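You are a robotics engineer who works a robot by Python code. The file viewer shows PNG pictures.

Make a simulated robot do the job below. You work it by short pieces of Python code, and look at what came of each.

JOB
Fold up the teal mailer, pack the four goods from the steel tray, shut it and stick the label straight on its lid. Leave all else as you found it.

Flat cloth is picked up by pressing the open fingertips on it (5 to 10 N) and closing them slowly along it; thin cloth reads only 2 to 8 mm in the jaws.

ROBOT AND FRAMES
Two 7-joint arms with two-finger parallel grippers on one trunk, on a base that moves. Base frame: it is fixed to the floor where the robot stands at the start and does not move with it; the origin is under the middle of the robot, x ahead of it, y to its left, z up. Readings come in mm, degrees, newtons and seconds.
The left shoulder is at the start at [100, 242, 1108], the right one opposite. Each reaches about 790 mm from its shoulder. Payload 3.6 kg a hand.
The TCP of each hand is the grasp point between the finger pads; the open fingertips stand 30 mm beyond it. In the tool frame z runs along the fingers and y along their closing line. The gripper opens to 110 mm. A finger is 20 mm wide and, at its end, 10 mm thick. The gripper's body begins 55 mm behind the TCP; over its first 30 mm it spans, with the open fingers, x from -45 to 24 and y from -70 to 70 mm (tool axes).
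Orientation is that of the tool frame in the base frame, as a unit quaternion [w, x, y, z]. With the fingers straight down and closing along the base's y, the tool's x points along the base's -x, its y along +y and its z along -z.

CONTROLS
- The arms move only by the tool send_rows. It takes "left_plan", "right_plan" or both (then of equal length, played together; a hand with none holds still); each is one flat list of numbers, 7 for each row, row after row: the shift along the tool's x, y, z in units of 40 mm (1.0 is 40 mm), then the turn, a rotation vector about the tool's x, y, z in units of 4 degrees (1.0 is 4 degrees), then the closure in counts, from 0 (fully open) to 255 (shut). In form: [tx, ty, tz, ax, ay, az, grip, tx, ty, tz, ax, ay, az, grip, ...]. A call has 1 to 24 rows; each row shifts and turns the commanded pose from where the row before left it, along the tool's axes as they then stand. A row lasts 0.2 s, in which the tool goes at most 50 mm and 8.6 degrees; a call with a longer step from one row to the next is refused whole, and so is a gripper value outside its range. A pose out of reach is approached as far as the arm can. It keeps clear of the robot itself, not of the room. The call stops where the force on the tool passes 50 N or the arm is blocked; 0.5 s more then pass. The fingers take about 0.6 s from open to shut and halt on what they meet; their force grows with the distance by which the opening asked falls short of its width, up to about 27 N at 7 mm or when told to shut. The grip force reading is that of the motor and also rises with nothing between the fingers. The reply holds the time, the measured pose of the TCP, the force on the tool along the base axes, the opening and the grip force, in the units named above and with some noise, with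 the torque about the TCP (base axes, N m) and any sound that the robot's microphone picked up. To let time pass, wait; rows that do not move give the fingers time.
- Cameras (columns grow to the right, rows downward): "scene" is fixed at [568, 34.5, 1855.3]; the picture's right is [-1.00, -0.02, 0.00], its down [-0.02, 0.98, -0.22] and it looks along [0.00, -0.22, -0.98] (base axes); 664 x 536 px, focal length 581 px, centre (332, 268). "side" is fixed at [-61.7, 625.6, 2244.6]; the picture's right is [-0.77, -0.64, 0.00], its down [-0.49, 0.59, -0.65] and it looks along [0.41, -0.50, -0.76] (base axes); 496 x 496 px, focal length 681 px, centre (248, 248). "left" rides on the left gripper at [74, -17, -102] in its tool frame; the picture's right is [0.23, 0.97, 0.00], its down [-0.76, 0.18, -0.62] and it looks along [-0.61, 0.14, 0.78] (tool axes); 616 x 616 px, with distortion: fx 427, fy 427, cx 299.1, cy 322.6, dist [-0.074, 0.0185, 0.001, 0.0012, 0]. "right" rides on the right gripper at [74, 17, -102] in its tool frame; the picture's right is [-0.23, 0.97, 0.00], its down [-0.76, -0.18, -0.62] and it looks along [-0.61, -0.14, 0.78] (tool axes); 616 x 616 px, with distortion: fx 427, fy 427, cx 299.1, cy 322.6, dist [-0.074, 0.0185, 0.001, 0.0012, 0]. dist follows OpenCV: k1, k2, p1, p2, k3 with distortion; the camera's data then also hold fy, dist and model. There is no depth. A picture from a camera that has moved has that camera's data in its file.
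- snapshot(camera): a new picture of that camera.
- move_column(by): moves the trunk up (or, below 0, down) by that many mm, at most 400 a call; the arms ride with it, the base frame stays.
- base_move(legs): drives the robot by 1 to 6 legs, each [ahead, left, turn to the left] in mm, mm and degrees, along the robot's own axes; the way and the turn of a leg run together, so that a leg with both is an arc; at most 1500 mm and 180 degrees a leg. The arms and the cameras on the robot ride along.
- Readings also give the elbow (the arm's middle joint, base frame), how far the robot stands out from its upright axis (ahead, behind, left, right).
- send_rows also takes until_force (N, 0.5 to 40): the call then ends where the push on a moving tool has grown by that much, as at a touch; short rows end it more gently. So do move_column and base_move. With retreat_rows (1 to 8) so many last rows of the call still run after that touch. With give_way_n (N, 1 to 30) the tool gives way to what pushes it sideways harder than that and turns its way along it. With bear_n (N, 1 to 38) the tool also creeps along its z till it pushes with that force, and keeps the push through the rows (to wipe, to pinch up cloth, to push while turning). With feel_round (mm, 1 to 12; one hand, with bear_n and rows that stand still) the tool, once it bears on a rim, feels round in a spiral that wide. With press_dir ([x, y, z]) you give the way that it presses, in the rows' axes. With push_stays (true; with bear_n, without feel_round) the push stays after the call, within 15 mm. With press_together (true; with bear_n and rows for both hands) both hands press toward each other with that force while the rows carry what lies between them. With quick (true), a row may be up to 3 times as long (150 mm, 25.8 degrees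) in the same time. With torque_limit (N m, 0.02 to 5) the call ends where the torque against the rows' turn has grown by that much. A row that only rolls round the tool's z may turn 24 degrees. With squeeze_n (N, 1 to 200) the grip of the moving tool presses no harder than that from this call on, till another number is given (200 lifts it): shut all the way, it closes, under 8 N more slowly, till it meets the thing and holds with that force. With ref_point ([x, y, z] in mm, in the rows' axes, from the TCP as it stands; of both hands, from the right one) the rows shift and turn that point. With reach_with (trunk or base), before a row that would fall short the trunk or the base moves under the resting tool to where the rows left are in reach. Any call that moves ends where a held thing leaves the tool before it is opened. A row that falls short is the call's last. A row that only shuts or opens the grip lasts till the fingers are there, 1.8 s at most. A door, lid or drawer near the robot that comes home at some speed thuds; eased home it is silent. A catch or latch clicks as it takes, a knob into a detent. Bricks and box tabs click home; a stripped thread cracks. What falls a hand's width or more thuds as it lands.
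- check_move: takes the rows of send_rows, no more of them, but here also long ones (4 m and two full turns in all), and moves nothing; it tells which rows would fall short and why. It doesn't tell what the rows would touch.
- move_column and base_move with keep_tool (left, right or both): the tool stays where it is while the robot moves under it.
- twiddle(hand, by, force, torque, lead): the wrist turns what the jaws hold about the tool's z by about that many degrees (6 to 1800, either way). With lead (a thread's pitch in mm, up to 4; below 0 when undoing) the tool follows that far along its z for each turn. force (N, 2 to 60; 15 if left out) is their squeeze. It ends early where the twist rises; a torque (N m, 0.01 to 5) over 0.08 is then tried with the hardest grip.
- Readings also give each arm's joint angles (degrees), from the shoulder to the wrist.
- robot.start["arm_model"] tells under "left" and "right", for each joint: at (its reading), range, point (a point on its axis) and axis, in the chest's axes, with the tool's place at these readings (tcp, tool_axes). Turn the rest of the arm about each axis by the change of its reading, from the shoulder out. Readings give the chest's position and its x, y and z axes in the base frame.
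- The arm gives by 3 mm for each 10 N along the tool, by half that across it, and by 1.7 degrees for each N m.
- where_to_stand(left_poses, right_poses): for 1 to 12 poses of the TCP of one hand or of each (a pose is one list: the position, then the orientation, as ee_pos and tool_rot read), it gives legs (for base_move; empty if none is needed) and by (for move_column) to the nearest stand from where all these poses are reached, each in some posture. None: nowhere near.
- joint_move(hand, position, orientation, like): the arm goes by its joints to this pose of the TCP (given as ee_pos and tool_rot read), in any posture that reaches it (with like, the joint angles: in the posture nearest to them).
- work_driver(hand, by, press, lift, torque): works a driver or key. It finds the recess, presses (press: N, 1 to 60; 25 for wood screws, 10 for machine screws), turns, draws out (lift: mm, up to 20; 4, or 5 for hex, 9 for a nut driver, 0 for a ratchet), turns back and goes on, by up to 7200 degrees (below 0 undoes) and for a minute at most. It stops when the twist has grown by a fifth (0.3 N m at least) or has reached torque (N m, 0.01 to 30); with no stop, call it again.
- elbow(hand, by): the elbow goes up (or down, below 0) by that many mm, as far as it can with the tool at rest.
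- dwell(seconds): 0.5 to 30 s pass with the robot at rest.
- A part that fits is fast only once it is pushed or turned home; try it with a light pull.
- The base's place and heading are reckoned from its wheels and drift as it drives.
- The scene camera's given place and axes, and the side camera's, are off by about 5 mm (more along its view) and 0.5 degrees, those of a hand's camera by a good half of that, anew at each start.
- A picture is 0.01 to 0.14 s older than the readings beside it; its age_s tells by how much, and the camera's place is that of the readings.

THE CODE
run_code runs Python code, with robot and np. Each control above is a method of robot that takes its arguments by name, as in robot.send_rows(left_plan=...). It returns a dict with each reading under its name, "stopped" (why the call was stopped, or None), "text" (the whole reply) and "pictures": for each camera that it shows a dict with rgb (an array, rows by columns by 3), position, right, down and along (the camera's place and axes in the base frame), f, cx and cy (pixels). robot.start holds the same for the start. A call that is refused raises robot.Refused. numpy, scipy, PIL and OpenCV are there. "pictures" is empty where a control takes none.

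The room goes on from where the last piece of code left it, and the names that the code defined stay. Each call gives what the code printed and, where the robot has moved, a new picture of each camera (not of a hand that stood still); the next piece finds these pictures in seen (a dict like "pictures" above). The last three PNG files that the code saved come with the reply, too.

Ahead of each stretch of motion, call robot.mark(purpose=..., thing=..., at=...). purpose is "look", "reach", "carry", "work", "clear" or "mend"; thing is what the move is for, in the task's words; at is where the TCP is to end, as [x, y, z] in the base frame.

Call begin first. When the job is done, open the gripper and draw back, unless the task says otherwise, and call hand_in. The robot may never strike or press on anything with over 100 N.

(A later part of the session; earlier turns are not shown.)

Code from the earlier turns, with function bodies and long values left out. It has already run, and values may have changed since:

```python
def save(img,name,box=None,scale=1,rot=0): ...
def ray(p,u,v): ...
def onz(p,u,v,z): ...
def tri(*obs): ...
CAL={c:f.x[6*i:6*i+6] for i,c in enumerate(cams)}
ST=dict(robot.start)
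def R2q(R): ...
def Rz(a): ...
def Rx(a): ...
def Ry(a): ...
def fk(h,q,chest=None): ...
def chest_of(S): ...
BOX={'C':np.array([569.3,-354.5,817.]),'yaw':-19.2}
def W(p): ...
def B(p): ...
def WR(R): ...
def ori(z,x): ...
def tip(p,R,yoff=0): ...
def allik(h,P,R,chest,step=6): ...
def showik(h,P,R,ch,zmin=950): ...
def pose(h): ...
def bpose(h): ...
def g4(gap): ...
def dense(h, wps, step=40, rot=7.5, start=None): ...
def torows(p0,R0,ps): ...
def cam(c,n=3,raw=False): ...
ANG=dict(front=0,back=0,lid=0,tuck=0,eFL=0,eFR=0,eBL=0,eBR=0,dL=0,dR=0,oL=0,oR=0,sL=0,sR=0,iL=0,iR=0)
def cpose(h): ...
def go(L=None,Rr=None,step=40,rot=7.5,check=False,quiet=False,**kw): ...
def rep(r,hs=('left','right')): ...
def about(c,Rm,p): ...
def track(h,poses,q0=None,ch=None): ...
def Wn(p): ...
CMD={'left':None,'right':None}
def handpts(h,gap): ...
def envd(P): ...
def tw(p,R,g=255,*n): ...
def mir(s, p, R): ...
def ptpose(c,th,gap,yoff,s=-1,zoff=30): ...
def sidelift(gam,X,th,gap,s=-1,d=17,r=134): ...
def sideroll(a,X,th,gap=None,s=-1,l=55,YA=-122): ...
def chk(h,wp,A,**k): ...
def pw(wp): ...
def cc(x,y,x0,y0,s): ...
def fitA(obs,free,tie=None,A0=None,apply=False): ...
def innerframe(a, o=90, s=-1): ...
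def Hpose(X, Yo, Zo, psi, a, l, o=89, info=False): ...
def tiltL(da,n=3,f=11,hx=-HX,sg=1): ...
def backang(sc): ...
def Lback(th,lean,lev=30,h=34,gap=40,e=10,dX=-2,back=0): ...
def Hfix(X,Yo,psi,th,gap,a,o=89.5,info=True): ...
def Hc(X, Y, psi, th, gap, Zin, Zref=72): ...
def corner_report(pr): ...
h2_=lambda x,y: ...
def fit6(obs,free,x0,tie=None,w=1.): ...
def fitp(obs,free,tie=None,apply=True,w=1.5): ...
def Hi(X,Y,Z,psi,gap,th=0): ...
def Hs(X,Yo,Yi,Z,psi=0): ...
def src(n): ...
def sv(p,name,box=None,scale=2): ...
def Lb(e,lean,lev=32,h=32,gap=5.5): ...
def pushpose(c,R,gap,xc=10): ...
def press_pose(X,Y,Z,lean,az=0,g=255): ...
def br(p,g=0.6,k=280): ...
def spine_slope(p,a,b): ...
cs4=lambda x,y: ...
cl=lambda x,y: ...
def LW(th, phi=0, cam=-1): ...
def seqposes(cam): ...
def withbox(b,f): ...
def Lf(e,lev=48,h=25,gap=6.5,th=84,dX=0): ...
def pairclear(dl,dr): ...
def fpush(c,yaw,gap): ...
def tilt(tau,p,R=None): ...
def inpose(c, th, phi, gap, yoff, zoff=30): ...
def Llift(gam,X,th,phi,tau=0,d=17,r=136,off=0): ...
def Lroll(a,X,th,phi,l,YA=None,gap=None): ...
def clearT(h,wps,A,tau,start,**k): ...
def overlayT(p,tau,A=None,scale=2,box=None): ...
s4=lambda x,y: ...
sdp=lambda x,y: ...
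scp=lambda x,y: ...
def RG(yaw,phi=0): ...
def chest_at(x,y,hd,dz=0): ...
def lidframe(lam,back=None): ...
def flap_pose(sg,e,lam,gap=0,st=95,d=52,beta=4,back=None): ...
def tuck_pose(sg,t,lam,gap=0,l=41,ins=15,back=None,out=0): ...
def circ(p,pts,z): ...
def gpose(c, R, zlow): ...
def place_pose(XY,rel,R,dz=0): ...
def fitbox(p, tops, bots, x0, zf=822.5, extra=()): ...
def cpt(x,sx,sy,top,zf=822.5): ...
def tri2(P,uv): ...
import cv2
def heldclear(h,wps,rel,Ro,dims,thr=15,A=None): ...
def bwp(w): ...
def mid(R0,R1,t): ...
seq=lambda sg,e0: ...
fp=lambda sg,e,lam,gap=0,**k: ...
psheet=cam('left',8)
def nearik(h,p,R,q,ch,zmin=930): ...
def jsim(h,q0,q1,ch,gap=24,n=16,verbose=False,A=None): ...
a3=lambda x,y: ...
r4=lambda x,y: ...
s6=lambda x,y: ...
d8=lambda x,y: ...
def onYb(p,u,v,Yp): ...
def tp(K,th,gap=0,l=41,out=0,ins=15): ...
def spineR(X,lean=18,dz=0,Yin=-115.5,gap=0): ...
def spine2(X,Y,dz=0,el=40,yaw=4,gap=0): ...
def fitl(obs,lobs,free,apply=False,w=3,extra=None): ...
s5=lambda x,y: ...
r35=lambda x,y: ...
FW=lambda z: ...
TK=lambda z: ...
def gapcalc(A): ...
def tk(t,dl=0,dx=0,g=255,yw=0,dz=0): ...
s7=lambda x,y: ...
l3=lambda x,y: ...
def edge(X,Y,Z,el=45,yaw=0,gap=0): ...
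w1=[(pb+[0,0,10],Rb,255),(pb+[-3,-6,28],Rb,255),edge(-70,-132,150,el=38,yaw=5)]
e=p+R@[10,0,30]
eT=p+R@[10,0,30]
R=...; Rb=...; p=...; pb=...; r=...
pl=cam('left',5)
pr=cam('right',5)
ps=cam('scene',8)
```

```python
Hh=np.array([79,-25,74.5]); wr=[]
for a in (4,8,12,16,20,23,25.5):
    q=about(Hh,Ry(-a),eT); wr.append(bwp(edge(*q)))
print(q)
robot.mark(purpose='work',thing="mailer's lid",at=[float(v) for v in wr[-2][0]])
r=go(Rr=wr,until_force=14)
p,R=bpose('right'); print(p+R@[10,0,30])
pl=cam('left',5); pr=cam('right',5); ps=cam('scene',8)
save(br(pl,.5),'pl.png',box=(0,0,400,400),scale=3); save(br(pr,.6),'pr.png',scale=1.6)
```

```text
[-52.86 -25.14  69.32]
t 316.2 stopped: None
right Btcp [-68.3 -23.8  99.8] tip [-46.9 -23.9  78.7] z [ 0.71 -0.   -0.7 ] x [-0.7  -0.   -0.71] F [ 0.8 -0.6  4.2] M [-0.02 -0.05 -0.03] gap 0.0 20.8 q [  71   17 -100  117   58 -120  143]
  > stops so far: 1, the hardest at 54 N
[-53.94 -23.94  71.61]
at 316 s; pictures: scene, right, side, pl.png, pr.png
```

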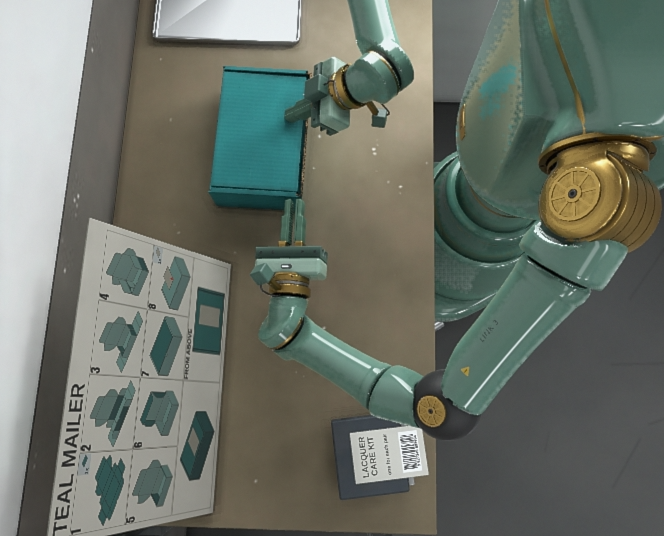

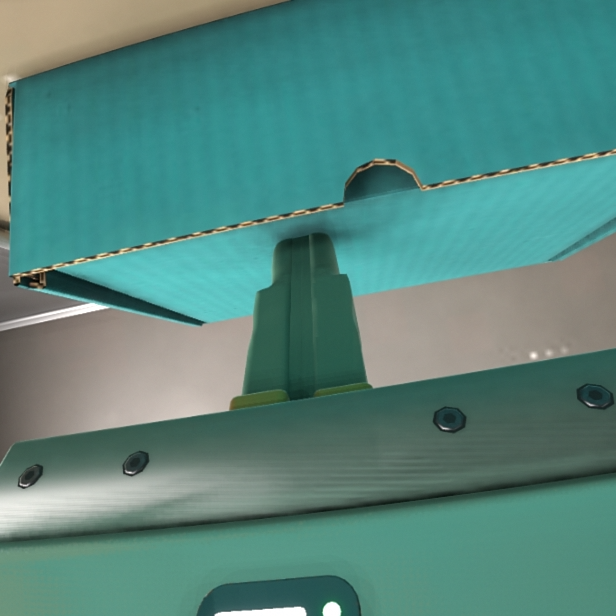

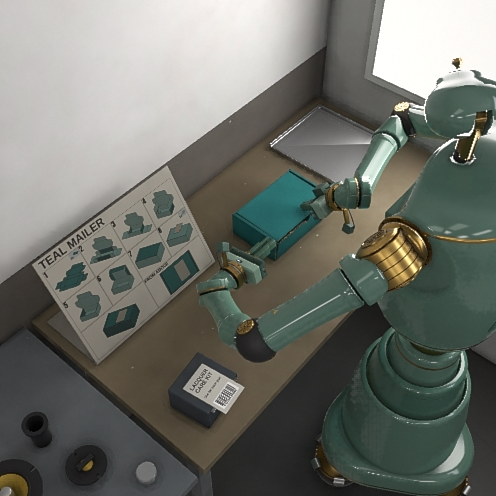

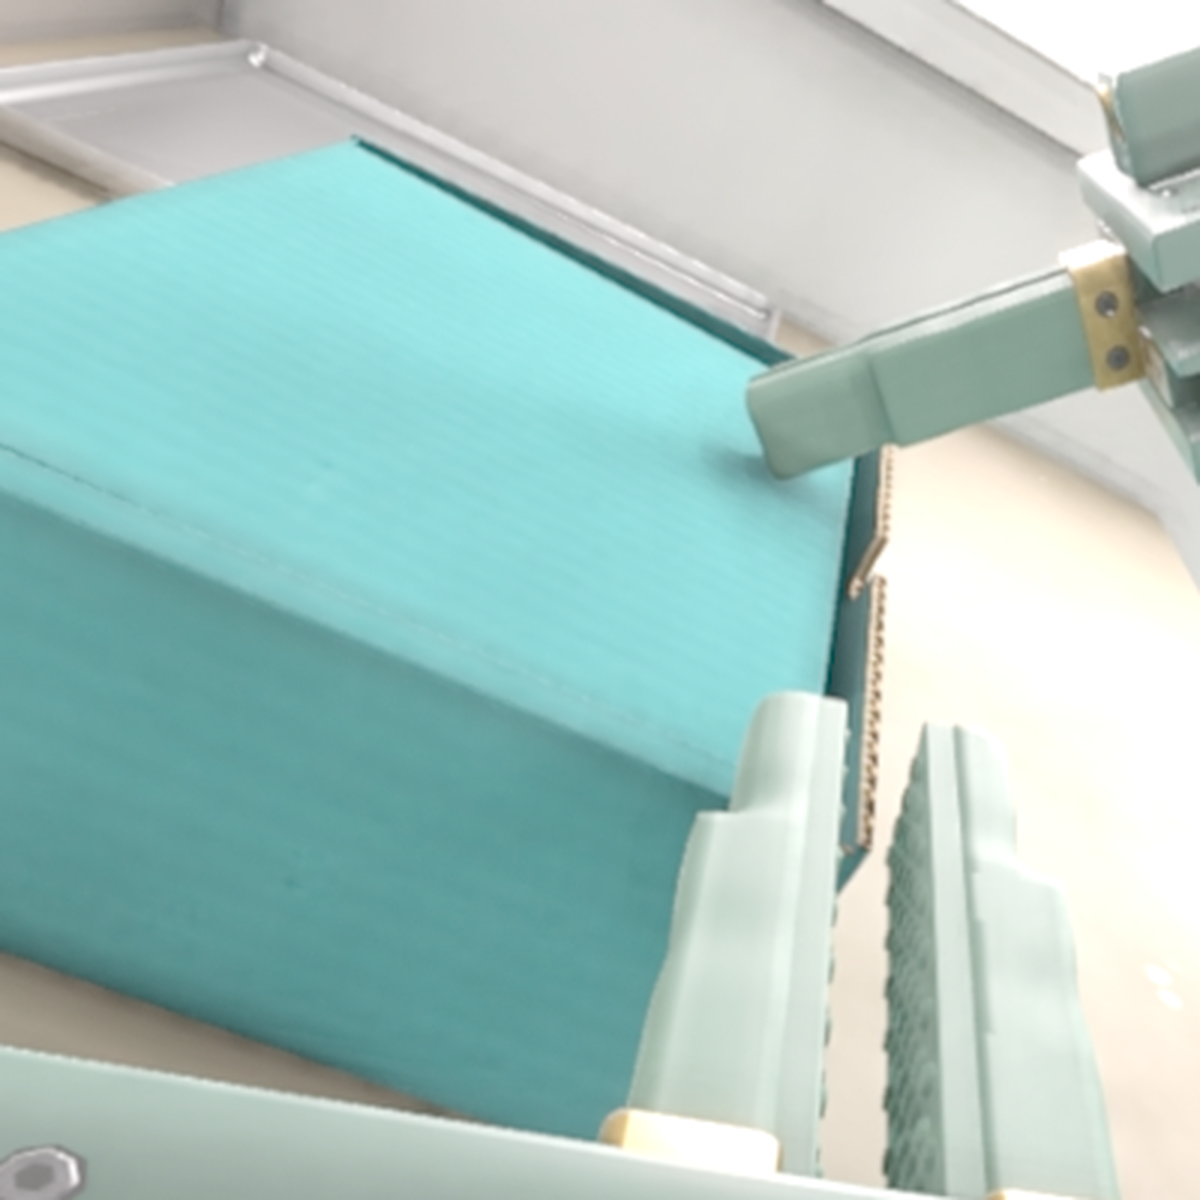

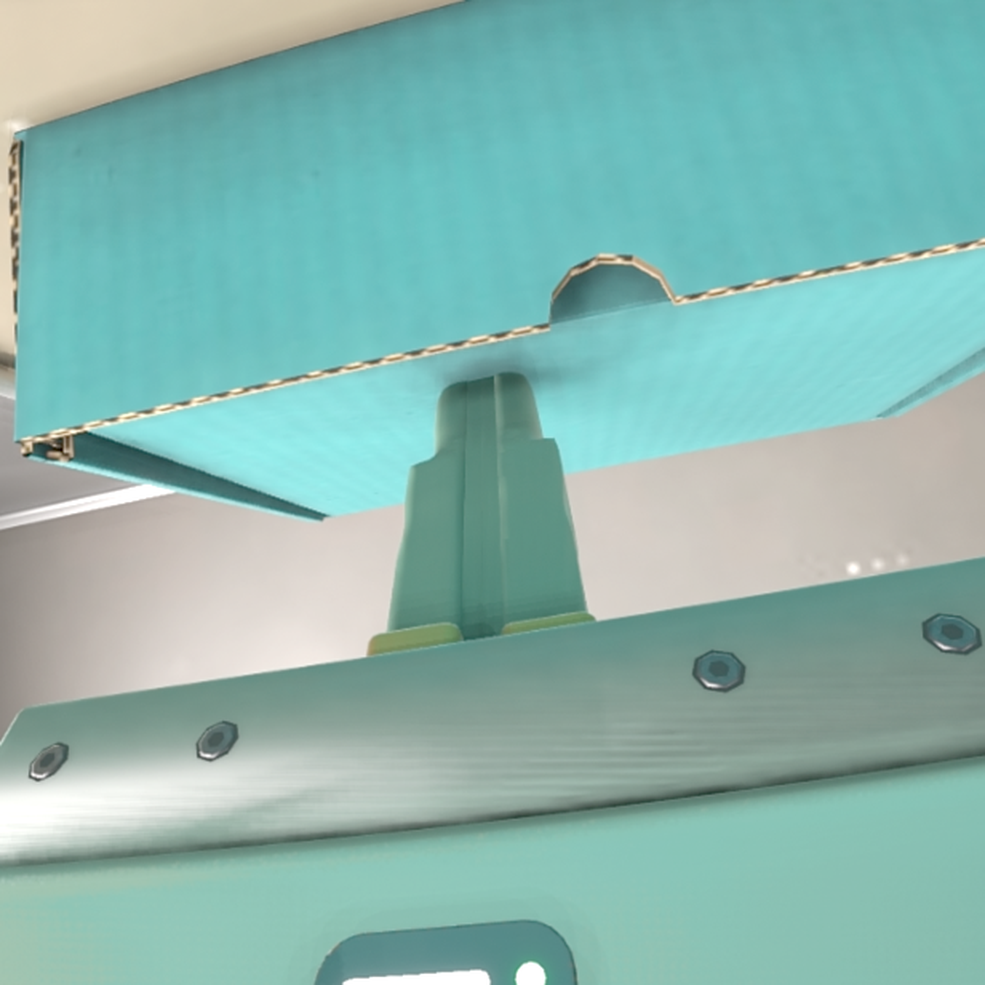

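```python
def nrmd(p,x,y):
    o,d=ray(p,*cc(x,y,480,240,7)); return [d@p['right']/(d@p['along']),d@p['down']/(d@p['along'])]
bx=np.array([nrmd(psheet,*q) for q in [(104,114),(803,368),(888,878),(138,648)]],np.float32)
lb=np.array([nrmd(psheet,*q) for q in [(309,251),(527,327),(578,709),(343,635),(135,128),(778,362),(862,868),(172,655)]],np.float32)
Hm=cv2.getPerspectiveTransform(bx,np.array([(-77,-121),(-77,121),(77,121),(77,-121)],np.float32))
print(cv2.perspectiveTransform(lb[None],Hm)[0].round(1))
ps=cam('scene',8); pd_=cam('side',8)
save(ps['rgb'],'scene.png',box=(320,400,445,510),scale=8); save(pd_['rgb'],'side.png',box=(160,345,255,435),scale=10)
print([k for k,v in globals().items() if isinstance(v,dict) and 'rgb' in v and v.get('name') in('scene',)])
```

```text
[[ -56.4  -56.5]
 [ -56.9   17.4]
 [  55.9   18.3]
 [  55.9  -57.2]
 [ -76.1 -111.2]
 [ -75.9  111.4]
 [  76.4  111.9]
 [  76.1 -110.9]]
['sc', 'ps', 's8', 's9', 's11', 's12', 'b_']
at 316 s; pictures: scene.png, side.png
```

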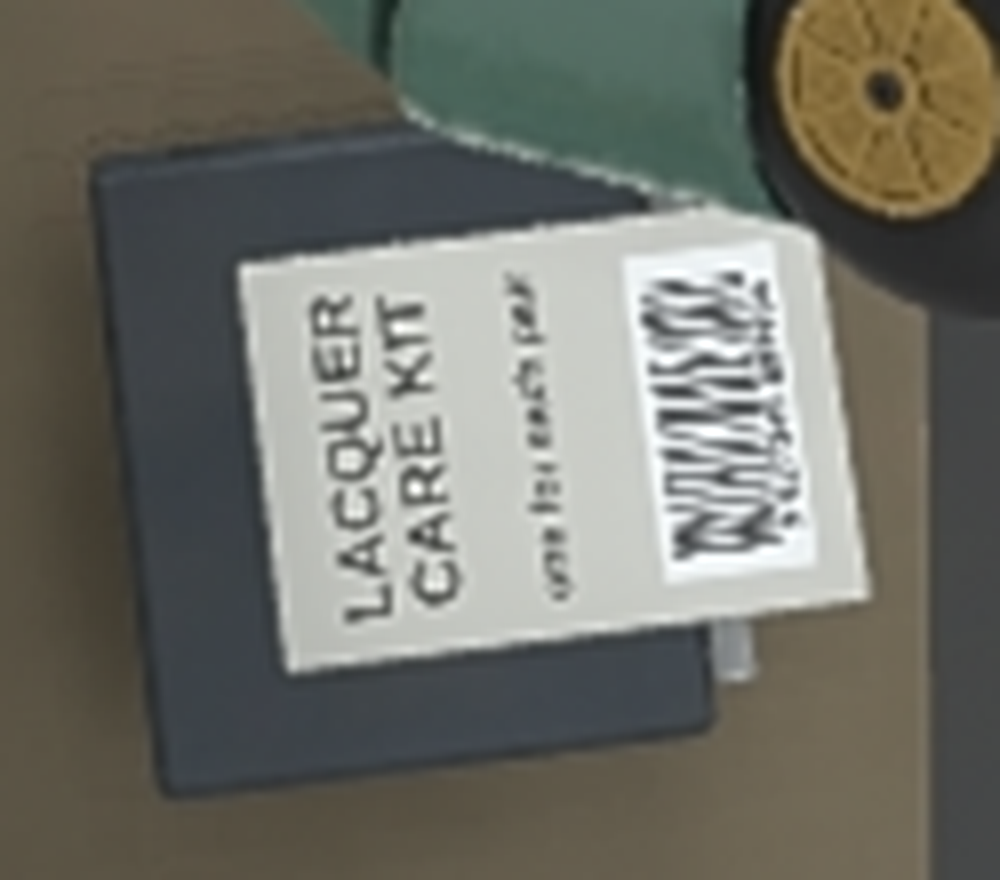

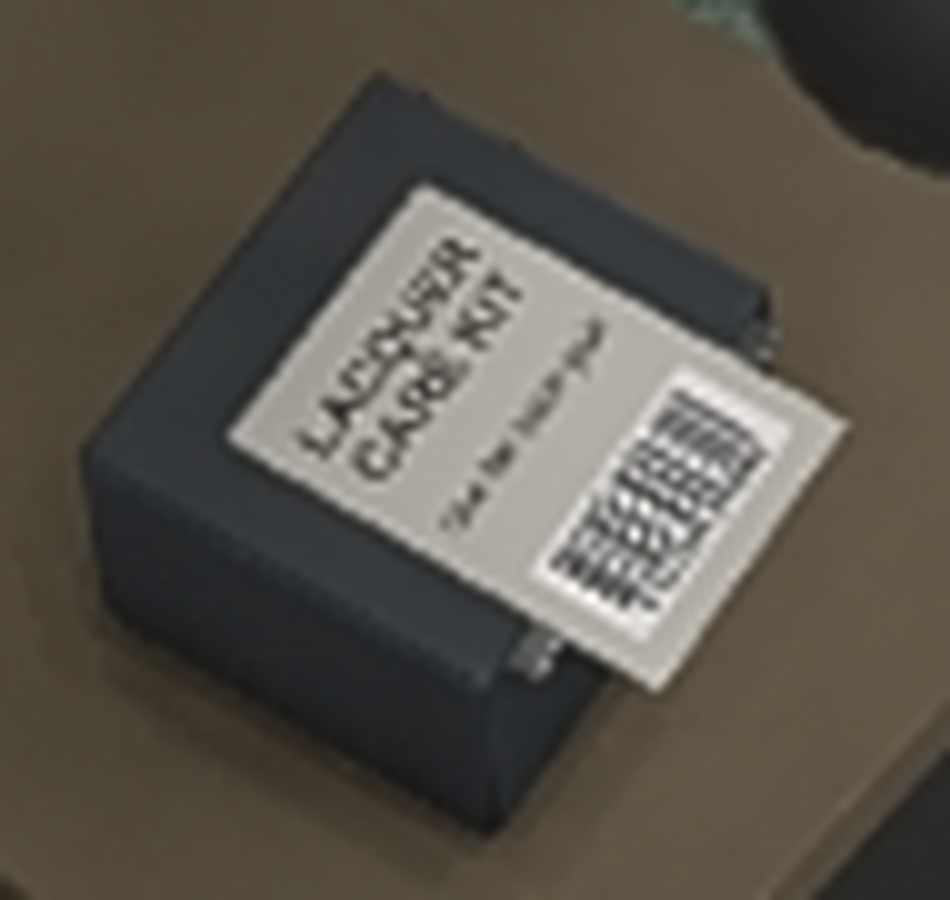

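```python
s8_=lambda x,y: cc(x,y,320,400,8); d10=lambda x,y: cc(x,y,160,345,10)
LC=[]
for nm,a,b in (('far right',(238,266),(422,182)),('far left',(290,672),(226,437)),('near left',(872,598),(659,692)),('disp far right',(92,172),(380,70)),('disp far left',(165,797),(82,452)),('disp near left',(714,728),(490,682)),('bar left',(737,681),(530,675))):
    X,e=tri((ps,*s8_(*a)),(pd_,*d10(*b))); print(nm,X,e); LC.append(X)
print(np.linalg.norm(LC[0]-LC[1]),np.linalg.norm(LC[1]-LC[2]))
for z in (880,890,900,910):
    Q=[onz(ps,*s8_(*a),z) for a in ((238,266),(290,672),(872,598))]; print(z,np.linalg.norm(Q[0]-Q[1]).round(1),np.linalg.norm(Q[1]-Q[2]).round(1),Q[2].round(1),np.degrees(np.arctan2(*(Q[1]-Q[2])[1::-1])).round(1),np.degrees(np.arctan2(*(Q[1]-Q[0])[1::-1])).round(1))
print(onz(pd_,*d10(492,838),820.3),onz(pd_,*d10(104,605),820.3),onz(pd_,*d10(852,424),LC[2][2]))
print(CAL)
```

```text
far right [535.5  85.5 899.5] [0.7, 0.7]
far left [524.4 161.3 900.5] [0.4, 0.4]
near left [411.1 145.2 898.4] [0.3, 0.3]
disp far right [564.8  68.3 895.7] [0.8, 0.8]
disp far left [547.5 184.4 899. ] [1.2, 1.2]
disp near left [441.1 168.6 900.1] [1.9, 1.9]
bar left [436.5 160.5 897. ] [1.5, 1.5]
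76.61494632250292 114.45745934625664
880 78.1 116.7 [408.3 147.6 880. ] 8.3 98.6
890 77.3 115.5 [409.9 146.4 890. ] 8.3 98.6
900 76.5 114.3 [411.5 145.3 900. ] 8.3 98.6
910 75.7 113.1 [413.1 144.1 910. ] 8.3 98.6
[443.67 167.76 820.3 ] [550.79 182.4  820.3 ] [420.62  68.88 898.4 ]
{'scene': array([-3.98, -0.54, -2.  , -0.25, -0.05,  0.24]), 'side': array([-3.2 ,  7.9 ,  5.  , -0.05, -0.18,  0.05]), 'left': array([ 0.36,  2.38,  0.82,  0.14, -0.1 ,  0.03]), 'right': array([-0.31, -1.46,  0.45, -0.09,  0.01,  0.02])}
at 316 s; pictures: none, as the robot has not moved
```

```python
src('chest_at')
LY=8.4; LE=np.array([416.7,107.6,899.5])
def Rlab(psi,cam,pitch=0):
    # label frame: x along the label away from the held end; hand points psi off that axis, camera to cam*left
    return Ry(pitch)@Rz(psi)@ori([1,0,0],[0,cam,0])
def pick_pose(psi,cam,ins=14,pitch=0):
    R=Rz(LY)@Rlab(psi,cam,pitch); return tip(LE+Rz(LY)@[ins,0,0],R),R
def put_pose(psi,cam,ins=14,pitch=12,h=12):
    R=WR(Rlab(psi,cam,pitch)); return tip(W([-57+ins,-19.5,74+h]),R),R
ch=chest_of(ST); print(ST['left_joint angles'],ST['robot x, y, heading'])
for dx,dy in ((0,0),(-120,0),(-120,150)):
  c2=(ch[0]+[dx,dy,0],ch[1]); print('base',dx,dy)
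  for psi in (0,-25):
    for cm in (1,-1):
        print(' psi',psi,'cam',cm,'\n    pick',showik('left',*pick_pose(psi,cm),c2,900),'\n    put ',showik('left',*put_pose(psi,cm),c2,930))
```

```text
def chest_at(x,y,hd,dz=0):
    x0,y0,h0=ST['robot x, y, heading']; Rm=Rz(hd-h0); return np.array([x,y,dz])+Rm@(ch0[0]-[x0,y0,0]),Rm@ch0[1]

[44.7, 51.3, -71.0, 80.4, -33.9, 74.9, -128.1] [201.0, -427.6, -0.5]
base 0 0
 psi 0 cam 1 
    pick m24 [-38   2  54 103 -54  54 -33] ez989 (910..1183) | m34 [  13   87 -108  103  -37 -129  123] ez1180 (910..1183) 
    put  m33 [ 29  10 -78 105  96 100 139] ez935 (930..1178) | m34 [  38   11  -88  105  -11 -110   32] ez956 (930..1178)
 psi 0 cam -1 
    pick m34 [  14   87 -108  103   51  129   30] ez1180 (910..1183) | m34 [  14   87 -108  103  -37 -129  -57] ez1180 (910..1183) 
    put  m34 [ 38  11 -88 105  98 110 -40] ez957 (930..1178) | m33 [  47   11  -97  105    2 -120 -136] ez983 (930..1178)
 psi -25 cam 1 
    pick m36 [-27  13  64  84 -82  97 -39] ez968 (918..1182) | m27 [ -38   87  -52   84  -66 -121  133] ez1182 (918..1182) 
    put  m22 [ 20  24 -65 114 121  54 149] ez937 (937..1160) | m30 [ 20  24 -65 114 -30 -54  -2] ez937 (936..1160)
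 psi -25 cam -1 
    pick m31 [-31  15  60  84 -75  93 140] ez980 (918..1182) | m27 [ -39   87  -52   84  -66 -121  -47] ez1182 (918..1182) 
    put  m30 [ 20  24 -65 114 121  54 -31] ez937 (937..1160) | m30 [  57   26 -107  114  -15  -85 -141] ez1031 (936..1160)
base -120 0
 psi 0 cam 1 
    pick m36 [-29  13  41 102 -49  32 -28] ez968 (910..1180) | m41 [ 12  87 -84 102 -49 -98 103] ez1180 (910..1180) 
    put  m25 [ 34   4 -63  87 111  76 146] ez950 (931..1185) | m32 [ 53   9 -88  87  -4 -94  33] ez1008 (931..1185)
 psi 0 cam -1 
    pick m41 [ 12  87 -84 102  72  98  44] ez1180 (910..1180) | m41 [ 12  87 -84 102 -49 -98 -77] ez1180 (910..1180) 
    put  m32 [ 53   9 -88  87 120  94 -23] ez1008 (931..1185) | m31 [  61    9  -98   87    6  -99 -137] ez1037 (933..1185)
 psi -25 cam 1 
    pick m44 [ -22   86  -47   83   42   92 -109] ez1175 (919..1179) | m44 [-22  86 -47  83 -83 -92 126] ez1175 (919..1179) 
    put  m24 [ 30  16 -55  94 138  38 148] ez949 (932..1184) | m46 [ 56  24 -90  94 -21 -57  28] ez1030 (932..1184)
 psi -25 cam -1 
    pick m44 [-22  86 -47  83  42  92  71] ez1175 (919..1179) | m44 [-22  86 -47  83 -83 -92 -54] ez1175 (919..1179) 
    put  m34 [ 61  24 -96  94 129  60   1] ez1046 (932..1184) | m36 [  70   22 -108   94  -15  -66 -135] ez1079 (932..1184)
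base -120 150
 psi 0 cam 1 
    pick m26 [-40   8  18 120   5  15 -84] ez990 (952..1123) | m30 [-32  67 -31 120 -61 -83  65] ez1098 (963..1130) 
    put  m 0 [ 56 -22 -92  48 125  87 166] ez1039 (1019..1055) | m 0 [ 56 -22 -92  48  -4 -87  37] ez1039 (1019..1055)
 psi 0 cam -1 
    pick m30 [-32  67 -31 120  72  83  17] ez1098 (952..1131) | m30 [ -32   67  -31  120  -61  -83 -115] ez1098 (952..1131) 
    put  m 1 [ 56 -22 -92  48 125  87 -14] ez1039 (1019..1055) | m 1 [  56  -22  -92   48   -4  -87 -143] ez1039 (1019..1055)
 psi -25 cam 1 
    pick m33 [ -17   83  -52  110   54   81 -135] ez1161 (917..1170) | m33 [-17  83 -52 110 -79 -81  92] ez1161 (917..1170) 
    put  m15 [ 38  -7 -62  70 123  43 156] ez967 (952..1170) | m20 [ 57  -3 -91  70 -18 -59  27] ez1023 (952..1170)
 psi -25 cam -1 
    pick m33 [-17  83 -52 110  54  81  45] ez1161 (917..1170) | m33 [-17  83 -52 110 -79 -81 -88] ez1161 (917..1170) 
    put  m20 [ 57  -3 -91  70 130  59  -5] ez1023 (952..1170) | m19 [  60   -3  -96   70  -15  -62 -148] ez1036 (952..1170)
at 316 s; pictures: none, as the robot has not moved
```

```python
def P7(p,R): return [float(v) for v in p]+[float(v) for v in R2q(R)]
for psi in (0,-15,-25):
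    pk_,Rk_=pick_pose(psi,-1); pu_,Ru_=put_pose(psi,-1)
    r_=robot.where_to_stand(left_poses=[P7(pk_-40*Rk_[:,2],Rk_),P7(pk_,Rk_),P7(pu_,Ru_),P7(pu_-35*Ru_[:,2],Ru_),P7(pu_+[0,0,70],Ru_)])
    print(psi,r_['text'] if isinstance(r_,dict) else r_)
def chkmove(h,wps):
    d=[(np.array(w[0],float),w[1],w[2]) for w in wps]
    print(robot.check_move(**{h+'_plan':torows(*cpose(h),d)})['text'])
for psi in (0,-20):
    pk_,Rk_=pick_pose(psi,-1); pu_,Ru_=put_pose(psi,-1); p,R=pose('left')
    print(psi); chkmove('left',[(p+[-20,70,60],mid(R,Rk_,.15),200),((480,-60,1010),mid(R,Rk_,.5),200),((370,50,960),mid(R,Rk_,.85),200),(pk_-40*Rk_[:,2],Rk_,200),(pk_,Rk_,200),(pk_+[-10,0,90],Rk_,255),((520,-200,1020),mid(Rk_,Ru_,.5),255),(pu_+[0,0,90],Ru_,255),(pu_,Ru_,255),(pu_-35*Ru_[:,2],Ru_,255)])
```

```text
0 legs: [[-150.0, -75.0, 0.0]]
by: -100.0
-15 legs: [[-75.0, -75.0, 0.0]]
by: -100.0
-25 legs: [[-150.0, 0.0, 0.0]]
by: -100.0
0
left hand would fall short: row 3, 4, 5, 6, 7, 8, 9, 10 (row 3: joint 7 at its end (1 is at the shoulder); short by 8.0 mm and 3.0 degrees; another posture of the arm reaches the last pose; with reach_with the robot looks for a place from which the rows are in reach)
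-20
left hand would fall short: row 3, 4, 5, 6, 7, 8, 9, 10 (row 3: joint 7 at its end (1 is at the shoulder); short by 44.0 mm and 12.0 degrees; another posture of the arm reaches the last pose; with reach_with the robot looks for a place from which the rows are in reach)
at 316 s; pictures: scene, side
```

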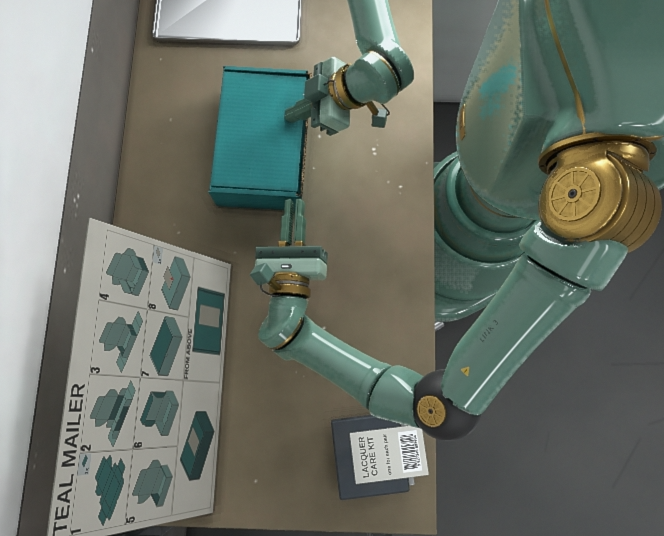

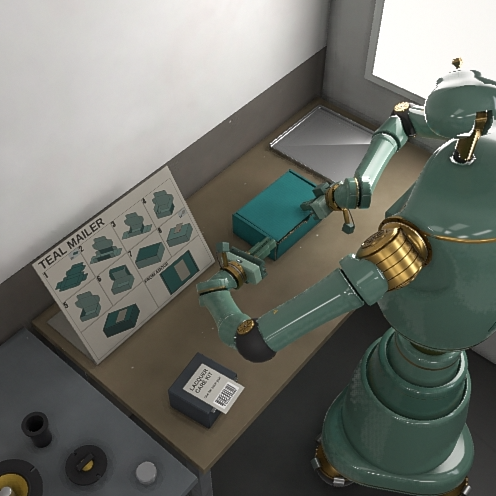

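```python
def ok(h,p,R,sh=(0,0,0)):
    t=robot.where_to_stand(**{h+'_poses':[P7(np.array(p)-sh,R)]}); return '.' if (t.get('legs')==[] and abs(t.get('by') or 0)<1) else 'X'
for sh in ((0,0,0),(-60,0,0),(-100,0,0),(-150,0,0)):
  for psi in (0,-15):
    pk_,Rk_=pick_pose(psi,-1); pu_,Ru_=put_pose(psi,-1); pu2,Ru2=put_pose(psi,-1,pitch=28)
    print(sh,psi,''.join(ok('left',p,R,sh) for p,R in ((pk_-40*Rk_[:,2],Rk_),(pk_,Rk_),(pu_,Ru_),(pu_-35*Ru_[:,2],Ru_),(pu_+[0,0,70],Ru_),(pu2,Ru2),(pu2-35*Ru2[:,2],Ru2))),end='  ')
  print('right',''.join(ok('right',W(tip([X,-20,76],R)),WR(R),sh) for X in (50,-50) for R in (RG(0,0),Rx(25)@RG(0,0),Rx(25)@RG(90,0),Rx(35)@RG(0,15))))
```

```text
(0, 0, 0) 0 ..X.XXX  (0, 0, 0) -15 ..X.XXX  right XXX.....
(-60, 0, 0) 0 ..XXXXX  (-60, 0, 0) -15 ..XXXXX  right XXXXX...
(-100, 0, 0) 0 ..XXXXX  (-100, 0, 0) -15 ..XXXXX  right XXXXXXX.
(-150, 0, 0) 0 ..XXXXX  (-150, 0, 0) -15 ..XXXXX  right XXXXXXXX
at 316 s; pictures: scene, side
```

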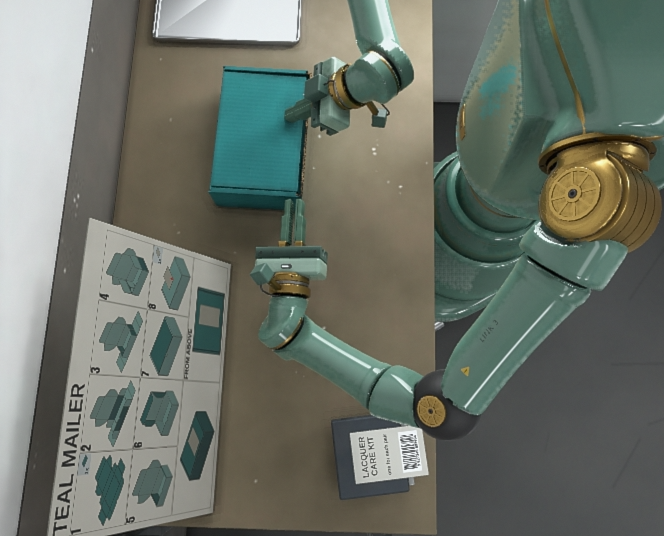

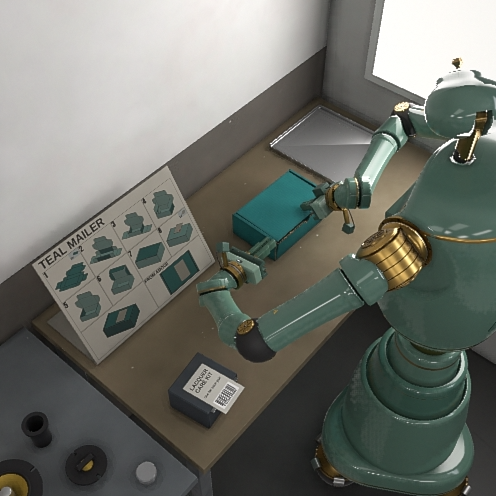

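```python
def rp(X,Y,Z,lean=28,phi=10,gap=0,yaw=0):
    R=Rz(yaw)@Rx(lean)@RG(0,phi); P=np.array([[x,y,30] for x in(-10,10) for y in(-gap/2-7,gap/2+7)])@R.T
    c=P[P[:,2].argmin()]; return (np.array([X,Y,Z])-c,R,g4(gap))
for lean,phi in ((28,10),(20,15),(0,20),(0,30)):
    print(lean,phi); track('right',[(str(a),)+rp(*a,lean,phi)[:2] for a in ((10,-130,140),(45,-20,76),(45,10,76),(-40,-20,76))])
    print([ok('right',*bwp(rp(*a,lean,phi))[:2]) for a in ((10,-130,140),(45,-20,76),(45,10,76),(-40,-20,76))])
```

```text
28 10
(10, -130, 140) jump 62 m42 [ 64  41 -58 102 103 -90  81] elbow [ 480. -858. 1101.]
(45, -20, 76) jump 20 m43 [ 64  21 -65  83  90 -81  78] elbow [ 521. -760. 1073.]
(45, 10, 76) jump 4 m38 [ 64  16 -64  80  88 -82  80] elbow [ 526. -733. 1069.]
(-40, -20, 76) jump 25 m38 [ 57  27 -64 105  84 -86  94] elbow [ 490. -794. 1048.]
['.', 'X', 'X', '.']
20 15
(10, -130, 140) jump 53 m37 [ 69  40 -65 107  96 -92  90] elbow [ 491. -855. 1117.]
(45, -20, 76) jump 20 m42 [ 68  20 -71  86  83 -85  88] elbow [ 531. -753. 1086.]
(45, 10, 76) jump 5 m37 [ 68  15 -70  83  81 -86  90] elbow [ 535. -725. 1082.]
(-40, -20, 76) jump 24 m36 [ 62  25 -71 107  79 -93 105] elbow [ 506. -782. 1063.]
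['.', '.', 'X', '.']
0 20
(10, -130, 140) jump 35 m36 [  78   32  -76  107   93 -112  107] elbow [ 526. -815. 1140.]
(45, -20, 76) jump 24 m33 [  75   10  -81   82   81 -102  102] elbow [ 552. -702. 1112.]
(45, 10, 76) jump 5 m28 [  75    5  -81   77   80 -102  103] elbow [ 554. -673. 1111.]
(-40, -20, 76) jump 25 m37 [  73   15  -86  103   84 -112  122] elbow [ 545. -726. 1104.]
['.', 'X', 'X', '.']
0 30
(10, -130, 140) jump 30 m30 [  80   35  -83  115   80 -106  112] elbow [ 521. -827. 1147.]
(45, -20, 76) jump 24 m35 [ 75  13 -87  90  70 -99 110] elbow [ 550. -715. 1111.]
(45, 10, 76) jump 5 m30 [  75    7  -86   85   69 -100  110] elbow [ 552. -686. 1107.]
(-40, -20, 76) jump 23 m35 [  74   16  -92  108   74 -112  129] elbow [ 545. -729. 1105.]
['.', '.', '.', '.']
at 316 s; pictures: scene, side
```

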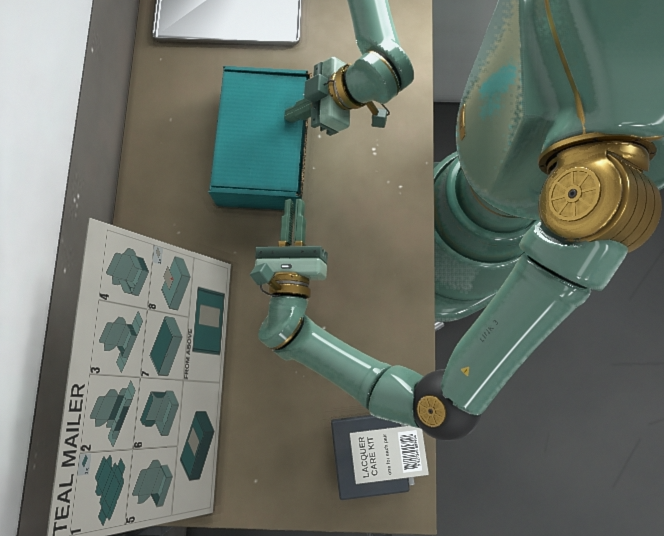

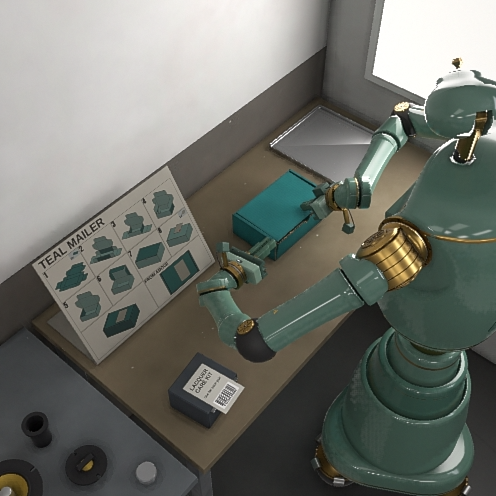

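```python
ANG.update(lid=91,back=90,tuck=88,dL=89,dR=89); ch=chest_of(ST); qL=np.array(ST['left_joint angles'])
def nearw(h,P,R,q,ch,zmin=930):
    S=[s for s in allik(h,P,R,ch,3) if s[2][2]>zmin]
    return min(S,key=lambda s:np.linalg.norm(s[1]-q)+4*max(0,25-s[0])) if S else None
for psi in (0,-12):
    pk_,Rk_=pick_pose(psi,-1); pu_,Ru_=put_pose(psi,-1)
    s1=nearw('left',pk_-55*Rk_[:,2],Rk_,np.array([14,87,-108,103,51,129,30]),ch); print('pre',s1[0],s1[1].round(0),s1[2].round(0))
    jsim('left',qL,s1[1],ch,verbose=(psi==0),n=10)
    q=s1[1]
    for nm,P,R in (('pick',pk_,Rk_),('lift',pk_+[-5,0,70],Rk_),('m1',(470,-60,1000),mid(Rk_,Ru_,.3)),('m2',(560,-230,1010),mid(Rk_,Ru_,.6)),('above',pu_+[0,0,90],Ru_),('put',pu_,Ru_),('back',pu_-35*Ru_[:,2],Ru_)):
        s=nearw('left',np.array(P,float),R,q,ch); print(nm,'jump %d m%d'%(np.abs(s[1]-q).max(),s[0]),s[1].round(0),'el',s[2].round(0),'wrist',fk('left',s[1],ch)[2][5].round(0)); q=s[1]
```

```text
pre 21.70901177752114 [-20.  85. -82. 101.  38. 142.  20.] [ 249.  121. 1170.]
  0.00 [-69. 168.  95.] [-0.02 -1.    0.01] el [ 411.   37. 1058.]
  0.10 [-111.  187.   89.] [ 0.   -0.99  0.15] el [ 385.   50. 1055.]
  0.20 [-147.  209.   89.] [ 0.08 -0.95  0.29] el [ 359.   62. 1055.]
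  0.30 [-176.  236.   90.] [ 0.2  -0.89  0.4 ] el [ 334.   72. 1060.]
  0.40 [-200.  267.   91.] [ 0.36 -0.81  0.47] el [ 312.   82. 1069.]
  0.50 [-220.  303.   91.] [ 0.53 -0.7   0.49] el [ 292.   91. 1081.]
  0.60 [-241.  342.   88.] [ 0.69 -0.56  0.45] el [ 276.   99. 1096.]
  0.70 [-264.  384.   83.] [ 0.83 -0.41  0.37] el [ 263.  107. 1113.]
  0.80 [-291.  429.   78.] [ 0.94 -0.23  0.26] el [ 254.  113. 1131.]
  0.90 [-324.  476.   75.] [ 0.99 -0.04  0.13] el [ 250.  117. 1151.]
  1.00 [-362.  522.   78.] [0.99 0.15 0.  ] el [ 249.  121. 1170.]
dev 39 low -3 {'table': (-60, 'fore', 0.5), 'disp': (-58, 'fore', 0.4), 'box': (16, 'f-', 0.0)}
pick jump 23 m31 [-34.  87. -58. 103.  51. 125.  32.] el [ 256.  124. 1182.] wrist [213.  77. 900.]
lift jump 16 m23 [-25. 100. -75. 115.  43. 140.  23.] el [ 292.  125. 1242.] wrist [208.  77. 970.]
Traceback (most recent call last):
  File "code250", line 11, in <module>
    s=nearw('left',np.array(P,float),R,q,ch); print(nm,'jump %d m%d'%(np.abs(s[1]-q).max(),s[0]),s[1].round(0),'el',s[2].round(0),'wrist',fk('left',s[1],ch)[2][5].round(0)); q=s[1]
                                                                             ~^^^
TypeError: 'NoneType' object is not subscriptable
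at 316 s; pictures: none, as the robot has not moved
```

```python
for DX,DY in ((-100,0),(-130,40)):
  c2=(ch[0]+[DX,DY,0],ch[1]); p,R=pose('left'); print('BASE',DX,DY)
  psi=0; pk_,Rk_=pick_pose(psi,-1); pu_,Ru_=put_pose(psi,-1)
  for up,dzE in ((60,20),(110,20),(110,60)):
    s0=nearw('left',p+[DX,DY+40,up],R,qL,c2)
    s1=nearw('left',pk_-60*Rk_[:,2]+[0,0,dzE],Rk_,np.array([12,87,-84,102,72,98,44]),c2); print(' up',up,dzE,s0[1].round(0),'m%d'%s1[0],s1[1].round(0),s1[2].round(0),end=' ')
    jsim('left',s0[1],s1[1],c2,n=10)
  q=s1[1]
  for nm,P,R in (('pick',pk_,Rk_),('lift',pk_+[-5,0,60],Rk_),('m0',(490,60,1000),Rz(-5)@Rk_),('m1',(590,-70,1010),mid(Rk_,Ru_,.6)),('m2',(630,-250,1010),Ru_),('above',pu_+[0,0,90],Ru_),('put',pu_,Ru_),('back',pu_-35*Ru_[:,2],Ru_)):
        s=nearw('left',np.array(P,float),R,q,c2); print(nm,'jump %d m%d'%(np.abs(s[1]-q).max(),s[0]),s[1].round(0),'el',s[2].round(0),'wrist',fk('left',s[1],c2)[2][5].round(0)); q=s[1]
  for lean,phi in ((28,12),(20,20),(0,30)): track('right',[(str((lean,phi))+str(a),)+rp(*a,lean,phi)[:2] for a in ((45,-20,76),(45,10,76))],ch=c2)
```

```text
BASE -100 0
 up 60 20 [  49.   61.  -71.   88.  -32.   77. -124.] m35 [  21.   92. -107.  109.   58.  117.   34.] [ 167.  126. 1203.] dev 30 low 0 {'table': (2, 'cam', 0.5), 'disp': (-53, 'fore', 0.4)}
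 up 110 20 [  52.   65.  -68.   95.  -31.   74. -117.] m35 [  21.   92. -107.  109.   58.  117.   34.] [ 167.  126. 1203.] dev 27 low 0 {'table': (18, 'cam', 0.6), 'disp': (-42, 'fore', 0.4)}
 up 110 60 [  52.   65.  -68.   95.  -31.   74. -117.] m30 [  3.  99. -90. 116.  58. 118.  33.] [ 172.  126. 1243.] dev 32 low 0 {'table': (38, 'cam', 0.5), 'disp': (-29, 'fore', 0.4)}
pick jump 27 m39 [  31.   88. -107.  103.   69.  104.   42.] el [ 179.  124. 1183.] wrist [213.  77. 900.]
lift jump 11 m30 [  36.   99. -108.  114.   69.   97.   43.] el [ 151.  126. 1239.] wrist [208.  77. 960.]
m0 jump 22 m30 [ 38.  99. -91. 120.  85.  75.  43.] el [ 160.  126. 1241.] wrist [ 300.   49. 1000.]
m1 jump 38 m30 [ 56.  80. -88. 127. 123.  68.   6.] el [ 235.  114. 1169.] wrist [ 402.  -80. 1034.]
m2 jump 31 m30 [ 66.  49. -91. 124. 132.  92. -22.] el [ 365.   26. 1105.] wrist [ 444. -247. 1050.]
above jump 37 m34 [ 67.  11. -94. 103. 125. 114. -35.] el [ 438. -157. 1069.] wrist [ 442. -445. 1043.]
put jump 13 m32 [ 59.   9. -98.  91. 121. 103. -21.] el [ 413. -168. 1029.] wrist [ 442. -445.  953.]
back jump 8 m33 [ 57.  10. -99.  97. 115. 112. -27.] el [ 407. -162. 1022.] wrist [ 408. -445.  960.]
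(28, 12)(45, -20, 76) jump 88 m28 [ 71   5 -58  45  91 -78  54] elbow [ 451. -678. 1104.]
(28, 12)(45, 10, 76) jump 5 m23 [ 73   0 -58  40  90 -77  54] elbow [ 453. -650. 1110.]
(20, 20)(45, -20, 76) jump 74 m31 [ 73   9 -69  57  82 -74  68] elbow [ 452. -694. 1108.]
(20, 20)(45, 10, 76) jump 5 m26 [ 74   3 -69  52  80 -73  69] elbow [ 453. -665. 1110.]
(0, 30)(45, -20, 76) jump 57 m26 [ 79   3 -85  59  70 -82  86] elbow [ 460. -662. 1130.]
(0, 30)(45, 10, 76) jump 6 m20 [ 79  -3 -85  53  69 -81  85] elbow [ 458. -630. 1132.]
BASE -130 40
 up 60 20 [  49.   61.  -71.   88.  -32.   77. -124.] m30 [  20.   90. -101.  115.   63.  112.   28.] [ 143.  165. 1192.] dev 41 low 0 {'table': (15, 'cam', 0.5), 'disp': (-48, 'fore', 0.3)}
 up 110 20 [  52.   65.  -68.   95.  -31.   74. -117.] m30 [  20.   90. -101.  115.   63.  112.   28.] [ 143.  165. 1192.] dev 35 low 0 {'table': (33, 'cam', 0.6), 'disp': (-25, 'fore', 0.4)}
 up 110 60 [  52.   65.  -68.   95.  -31.   74. -117.] m30 [  1.  97. -83. 122.  63. 113.  28.] [ 146.  166. 1232.] dev 41 low 0 {'table': (54, 'wrist', 0.4), 'disp': (-11, 'fore', 0.3)}
pick jump 20 m36 [ 22.  85. -93. 108.  73.  99.  35.] el [ 154.  162. 1170.] wrist [213.  77. 900.]
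lift jump 11 m30 [ 29.  96. -98. 120.  75.  96.  35.] el [ 136.  166. 1225.] wrist [208.  77. 960.]
m0 jump 23 m30 [ 51.  94. -99. 123.  93.  72.  33.] el [ 144.  166. 1214.] wrist [ 300.   49. 1000.]
m1 jump 33 m30 [ 68.  71. -98. 124. 127.  75.   0.] el [ 254.  137. 1157.] wrist [ 402.  -80. 1034.]
m2 jump 31 m28 [ 72.  40. -96. 116. 135.  94. -20.] el [ 374.   26. 1113.] wrist [ 444. -247. 1050.]
above jump 36 m26 [ 71.   4. -96.  91. 132. 107. -28.] el [ 419. -160. 1087.] wrist [ 442. -445. 1043.]
put jump 13 m23 [ 61.   1. -97.  77. 127.  96. -17.] el [ 388. -174. 1037.] wrist [ 442. -445.  953.]
back jump 8 m25 [ 59.   3. -98.  85. 121. 105. -23.] el [ 384. -165. 1030.] wrist [ 408. -445.  960.]
(28, 12)(45, -20, 76) jump 104 m24 [ 77   1 -55  26  96 -77  39] elbow [ 431. -618. 1132.]
(28, 12)(45, 10, 76) unreachable
(20, 20)(45, -20, 76) jump 86 m31 [ 74   8 -65  47  84 -73  57] elbow [ 424. -651. 1114.]
(20, 20)(45, 10, 76) jump 5 m25 [ 75   3 -64  42  82 -72  57] elbow [ 426. -624. 1118.]
(0, 30)(45, -20, 76) jump 66 m28 [ 79   5 -84  54  70 -76  77] elbow [ 431. -634. 1133.]
(0, 30)(45, 10, 76) jump 6 m22 [ 80  -1 -84  47  70 -76  76] elbow [ 431. -602. 1135.]
at 316 s; pictures: none, as the robot has not moved
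```

```python
DX=-100; c2=(ch[0]+[DX,0,0],ch[1]); p,R=pose('left'); pk_,Rk_=pick_pose(0,-1); pu_,Ru_=put_pose(0,-1)
s1=nearw('left',pk_-55*Rk_[:,2]+[0,0,5],Rk_,np.array([12,87,-84,102,72,98,44]),c2); print(s1[0],s1[1].round(0))
for Pv,t in (((440,-130,1030),.3),((430,-110,1010),.4),((420,-60,1010),.5),((400,-20,1000),.6)):
    Rv=mid(R,Rk_,t); q=qL
    for u in (.33,.66,1):
        s0=nearw('left',(p+[DX,0,0])*(1-u)+np.array(Pv)*u,mid(R,Rv,u),q,c2); q=s0[1]
    print(Pv,t,Rv[:,2].round(2),'m%d'%s0[0],q.round(0),'el',s0[2].round(0),'wr',fk('left',q,c2)[2][5].round(0)); jsim('left',q,s1[1],c2,n=10)
    chkmove('left',[(np.array(Pv)-[DX,0,0],Rv,200)])
```

```text
16.532853537115642 [  44.   89. -130.  106.   59.  118.   34.]
(440, -130, 1030) 0.3 [ 0.4  -0.85 -0.35] m26 [  47.  104.  -76.  127.   -9.   39. -145.] el [ 147.  123. 1263.] wr [ 365.   31. 1096.]
dev 21 low 0 {'table': (57, 'cam', 0.6), 'disp': (0, 'f+', 0.9)}
every row is in reach
(430, -110, 1010) 0.4 [ 0.54 -0.74 -0.41] m25 [ -41.   47.   39.  131.  -85.   61. -102.] el [  39.   56. 1072.] wr [ 327.   30. 1087.]
dev 163 low 0 {'table': (42, 'wrist', 0.6), 'disp': (2, 'f+', 0.9)}
every row is in reach
(420, -60, 1010) 0.5 [ 0.68 -0.6  -0.43] m27 [  90.  120. -116.  131.  -30.   26. -142.] el [  39.   99. 1226.] wr [ 291.   54. 1091.]
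dev 58 low 0 {'table': (63, 'f+', 1.0), 'disp': (3, 'f+', 0.9)}
every row is in reach
(400, -20, 1000) 0.6 [ 0.8  -0.45 -0.41] m16 [  95.  129. -123.  131.  -28.   23. -156.] el [  -7.   74. 1213.] wr [ 249.   65. 1078.]
dev 59 low 0 {'table': (63, 'f+', 1.0), 'disp': (7, 'f+', 0.9)}
every row is in reach
at 316 s; pictures: scene, side
```

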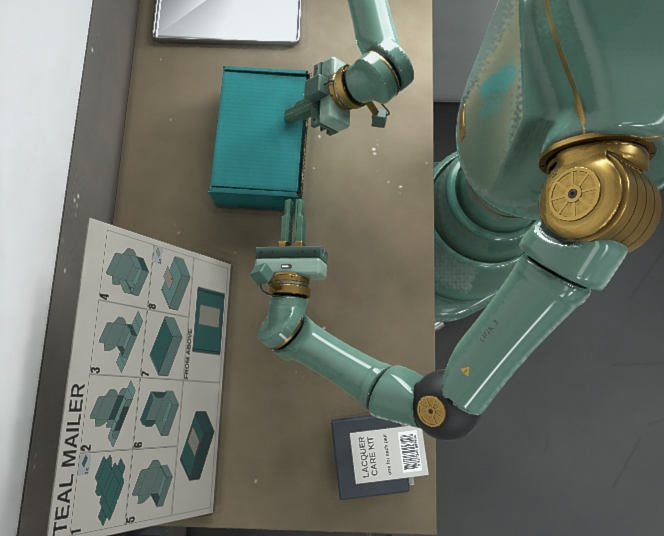

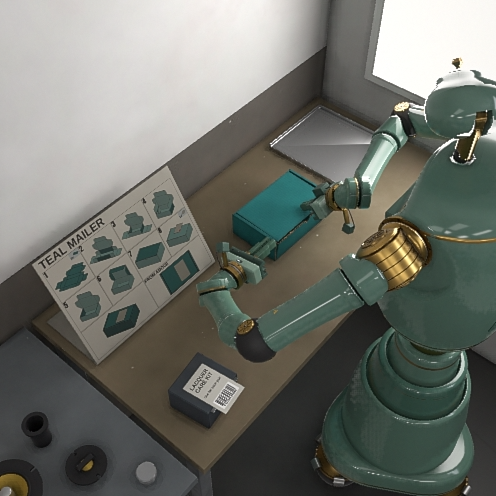

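```python
RH=lambda yaw,roll,pitch=0: Rz(yaw)@Ry(pitch)@Rx(roll)@ori([1,0,0],[0,-1,0])
print(np.abs(RH(-90.8,-104)-R).max())
pre=pk_-55*Rk_[:,2]
path=[((520,-230,975),RH(-88,-90)),((470,-150,1010),RH(-70,-60)),((420,-70,1010),RH(-45,-35)),((370,20,980),RH(-18,-12)),((345,80,935),RH(2,0)),(pre,Rk_)]
def emul(h,path,q,c,p0,R0,show_=True):
    ps_=dense(h,[(P,R_,200) for P,R_ in path],30,6,start=(p0,R0)); best={}
    for i,(P,R_,_) in enumerate(ps_):
        s=nearw(h,P,R_,q,c,zmin=860)
        if s is None: print('no ik',i,P); return
        j=np.abs(s[1]-q).max(); q=s[1]; pts=fk(h,q,c)[2]
        parts={k:(v@R_.T+P,0) for k,v in handpts(h,24).items()}; parts['fore']=(np.linspace(pts[3],pts[5],8),62)
        for nm,(Pw,rad) in parts.items():
            for k,d in envd(Pw).items():
                if d-rad<best.get(k,(60,))[0]: best[k]=(int(d-rad),nm,i)
        if show_ and (i%4==3 or i==len(ps_)-1): print(i,'j%d m%d'%(j,s[0]),q.round(0),'el',s[2].round(0),'wr',pts[5].round(0))
    print(best); return q
emul('left',path,qL,c2,p+[DX,0,0],R)
ds=dense('left',[(np.array(P)-[DX,0,0],R_,200) for P,R_ in path],90,16,start=(p,R)); print(len(ds))
chkmove('left',ds)
for a in (170,-170): chkmove('left',ds+[(ds[-1][0],ds[-1][1]@Rz(a),200)])
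```

```text
0.008353338836928903
3 j4 m32 [  37.   66.  -60.   98.  -29.   66. -139.] el [ 258.   88. 1102.] wr [495. -27. 983.]
7 j13 m24 [ -12.   65.   -4.  110.  -39.   62. -147.] el [ 155.   94. 1085.] wr [ 423.   18. 1006.]
11 j9 m25 [ -29.   39.   29.  118.  -67.   70. -147.] el [  55.   20. 1016.] wr [ 343.   50. 1015.]
15 j3 m13 [ -29.   18.   45.  121.  -81.   78. -159.] el [ 14. -69. 976.] wr [ 267.   68. 1008.]
19 j179 m30 [ -17.  106.  -65.  119.  -72. -103.  -56.] el [ 207.  120. 1274.] wr [203.  78. 988.]
23 j4 m30 [ -14.   97.  -73.  113.  -53. -114.  -65.] el [ 184.  126. 1232.] wr [161.  75. 948.]
26 j13 m28 [ -38.   87.  -46.  105.  -46. -114.  -69.] el [ 161.  124. 1184.] wr [158.  69. 900.]
{'table': (52, 'fore', 0), 'disp': (14, 'fore', 0)}
13
left hand would fall short: row 10, 11, 12, 13 (row 10: joint 7 at its end (1 is at the shoulder); short by 23.0 mm and 8.0 degrees; another posture of the arm reaches the last pose; with reach_with the robot looks for a place from which the rows are in reach)
left hand would fall short: row 10, 11, 12, 13, 14 (row 10: joint 7 at its end (1 is at the shoulder); short by 23.0 mm and 8.0 degrees; another posture of the arm reaches the last pose; with reach_with the robot looks for a place from which the rows are in reach)
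left hand would fall short: row 10, 11, 12, 13, 14 (row 10: joint 7 at its end (1 is at the shoulder); short by 23.0 mm and 8.0 degrees; another posture of the arm reaches the last pose; with reach_with the robot looks for a place from which the rows are in reach)
at 316 s; pictures: scene, side
```

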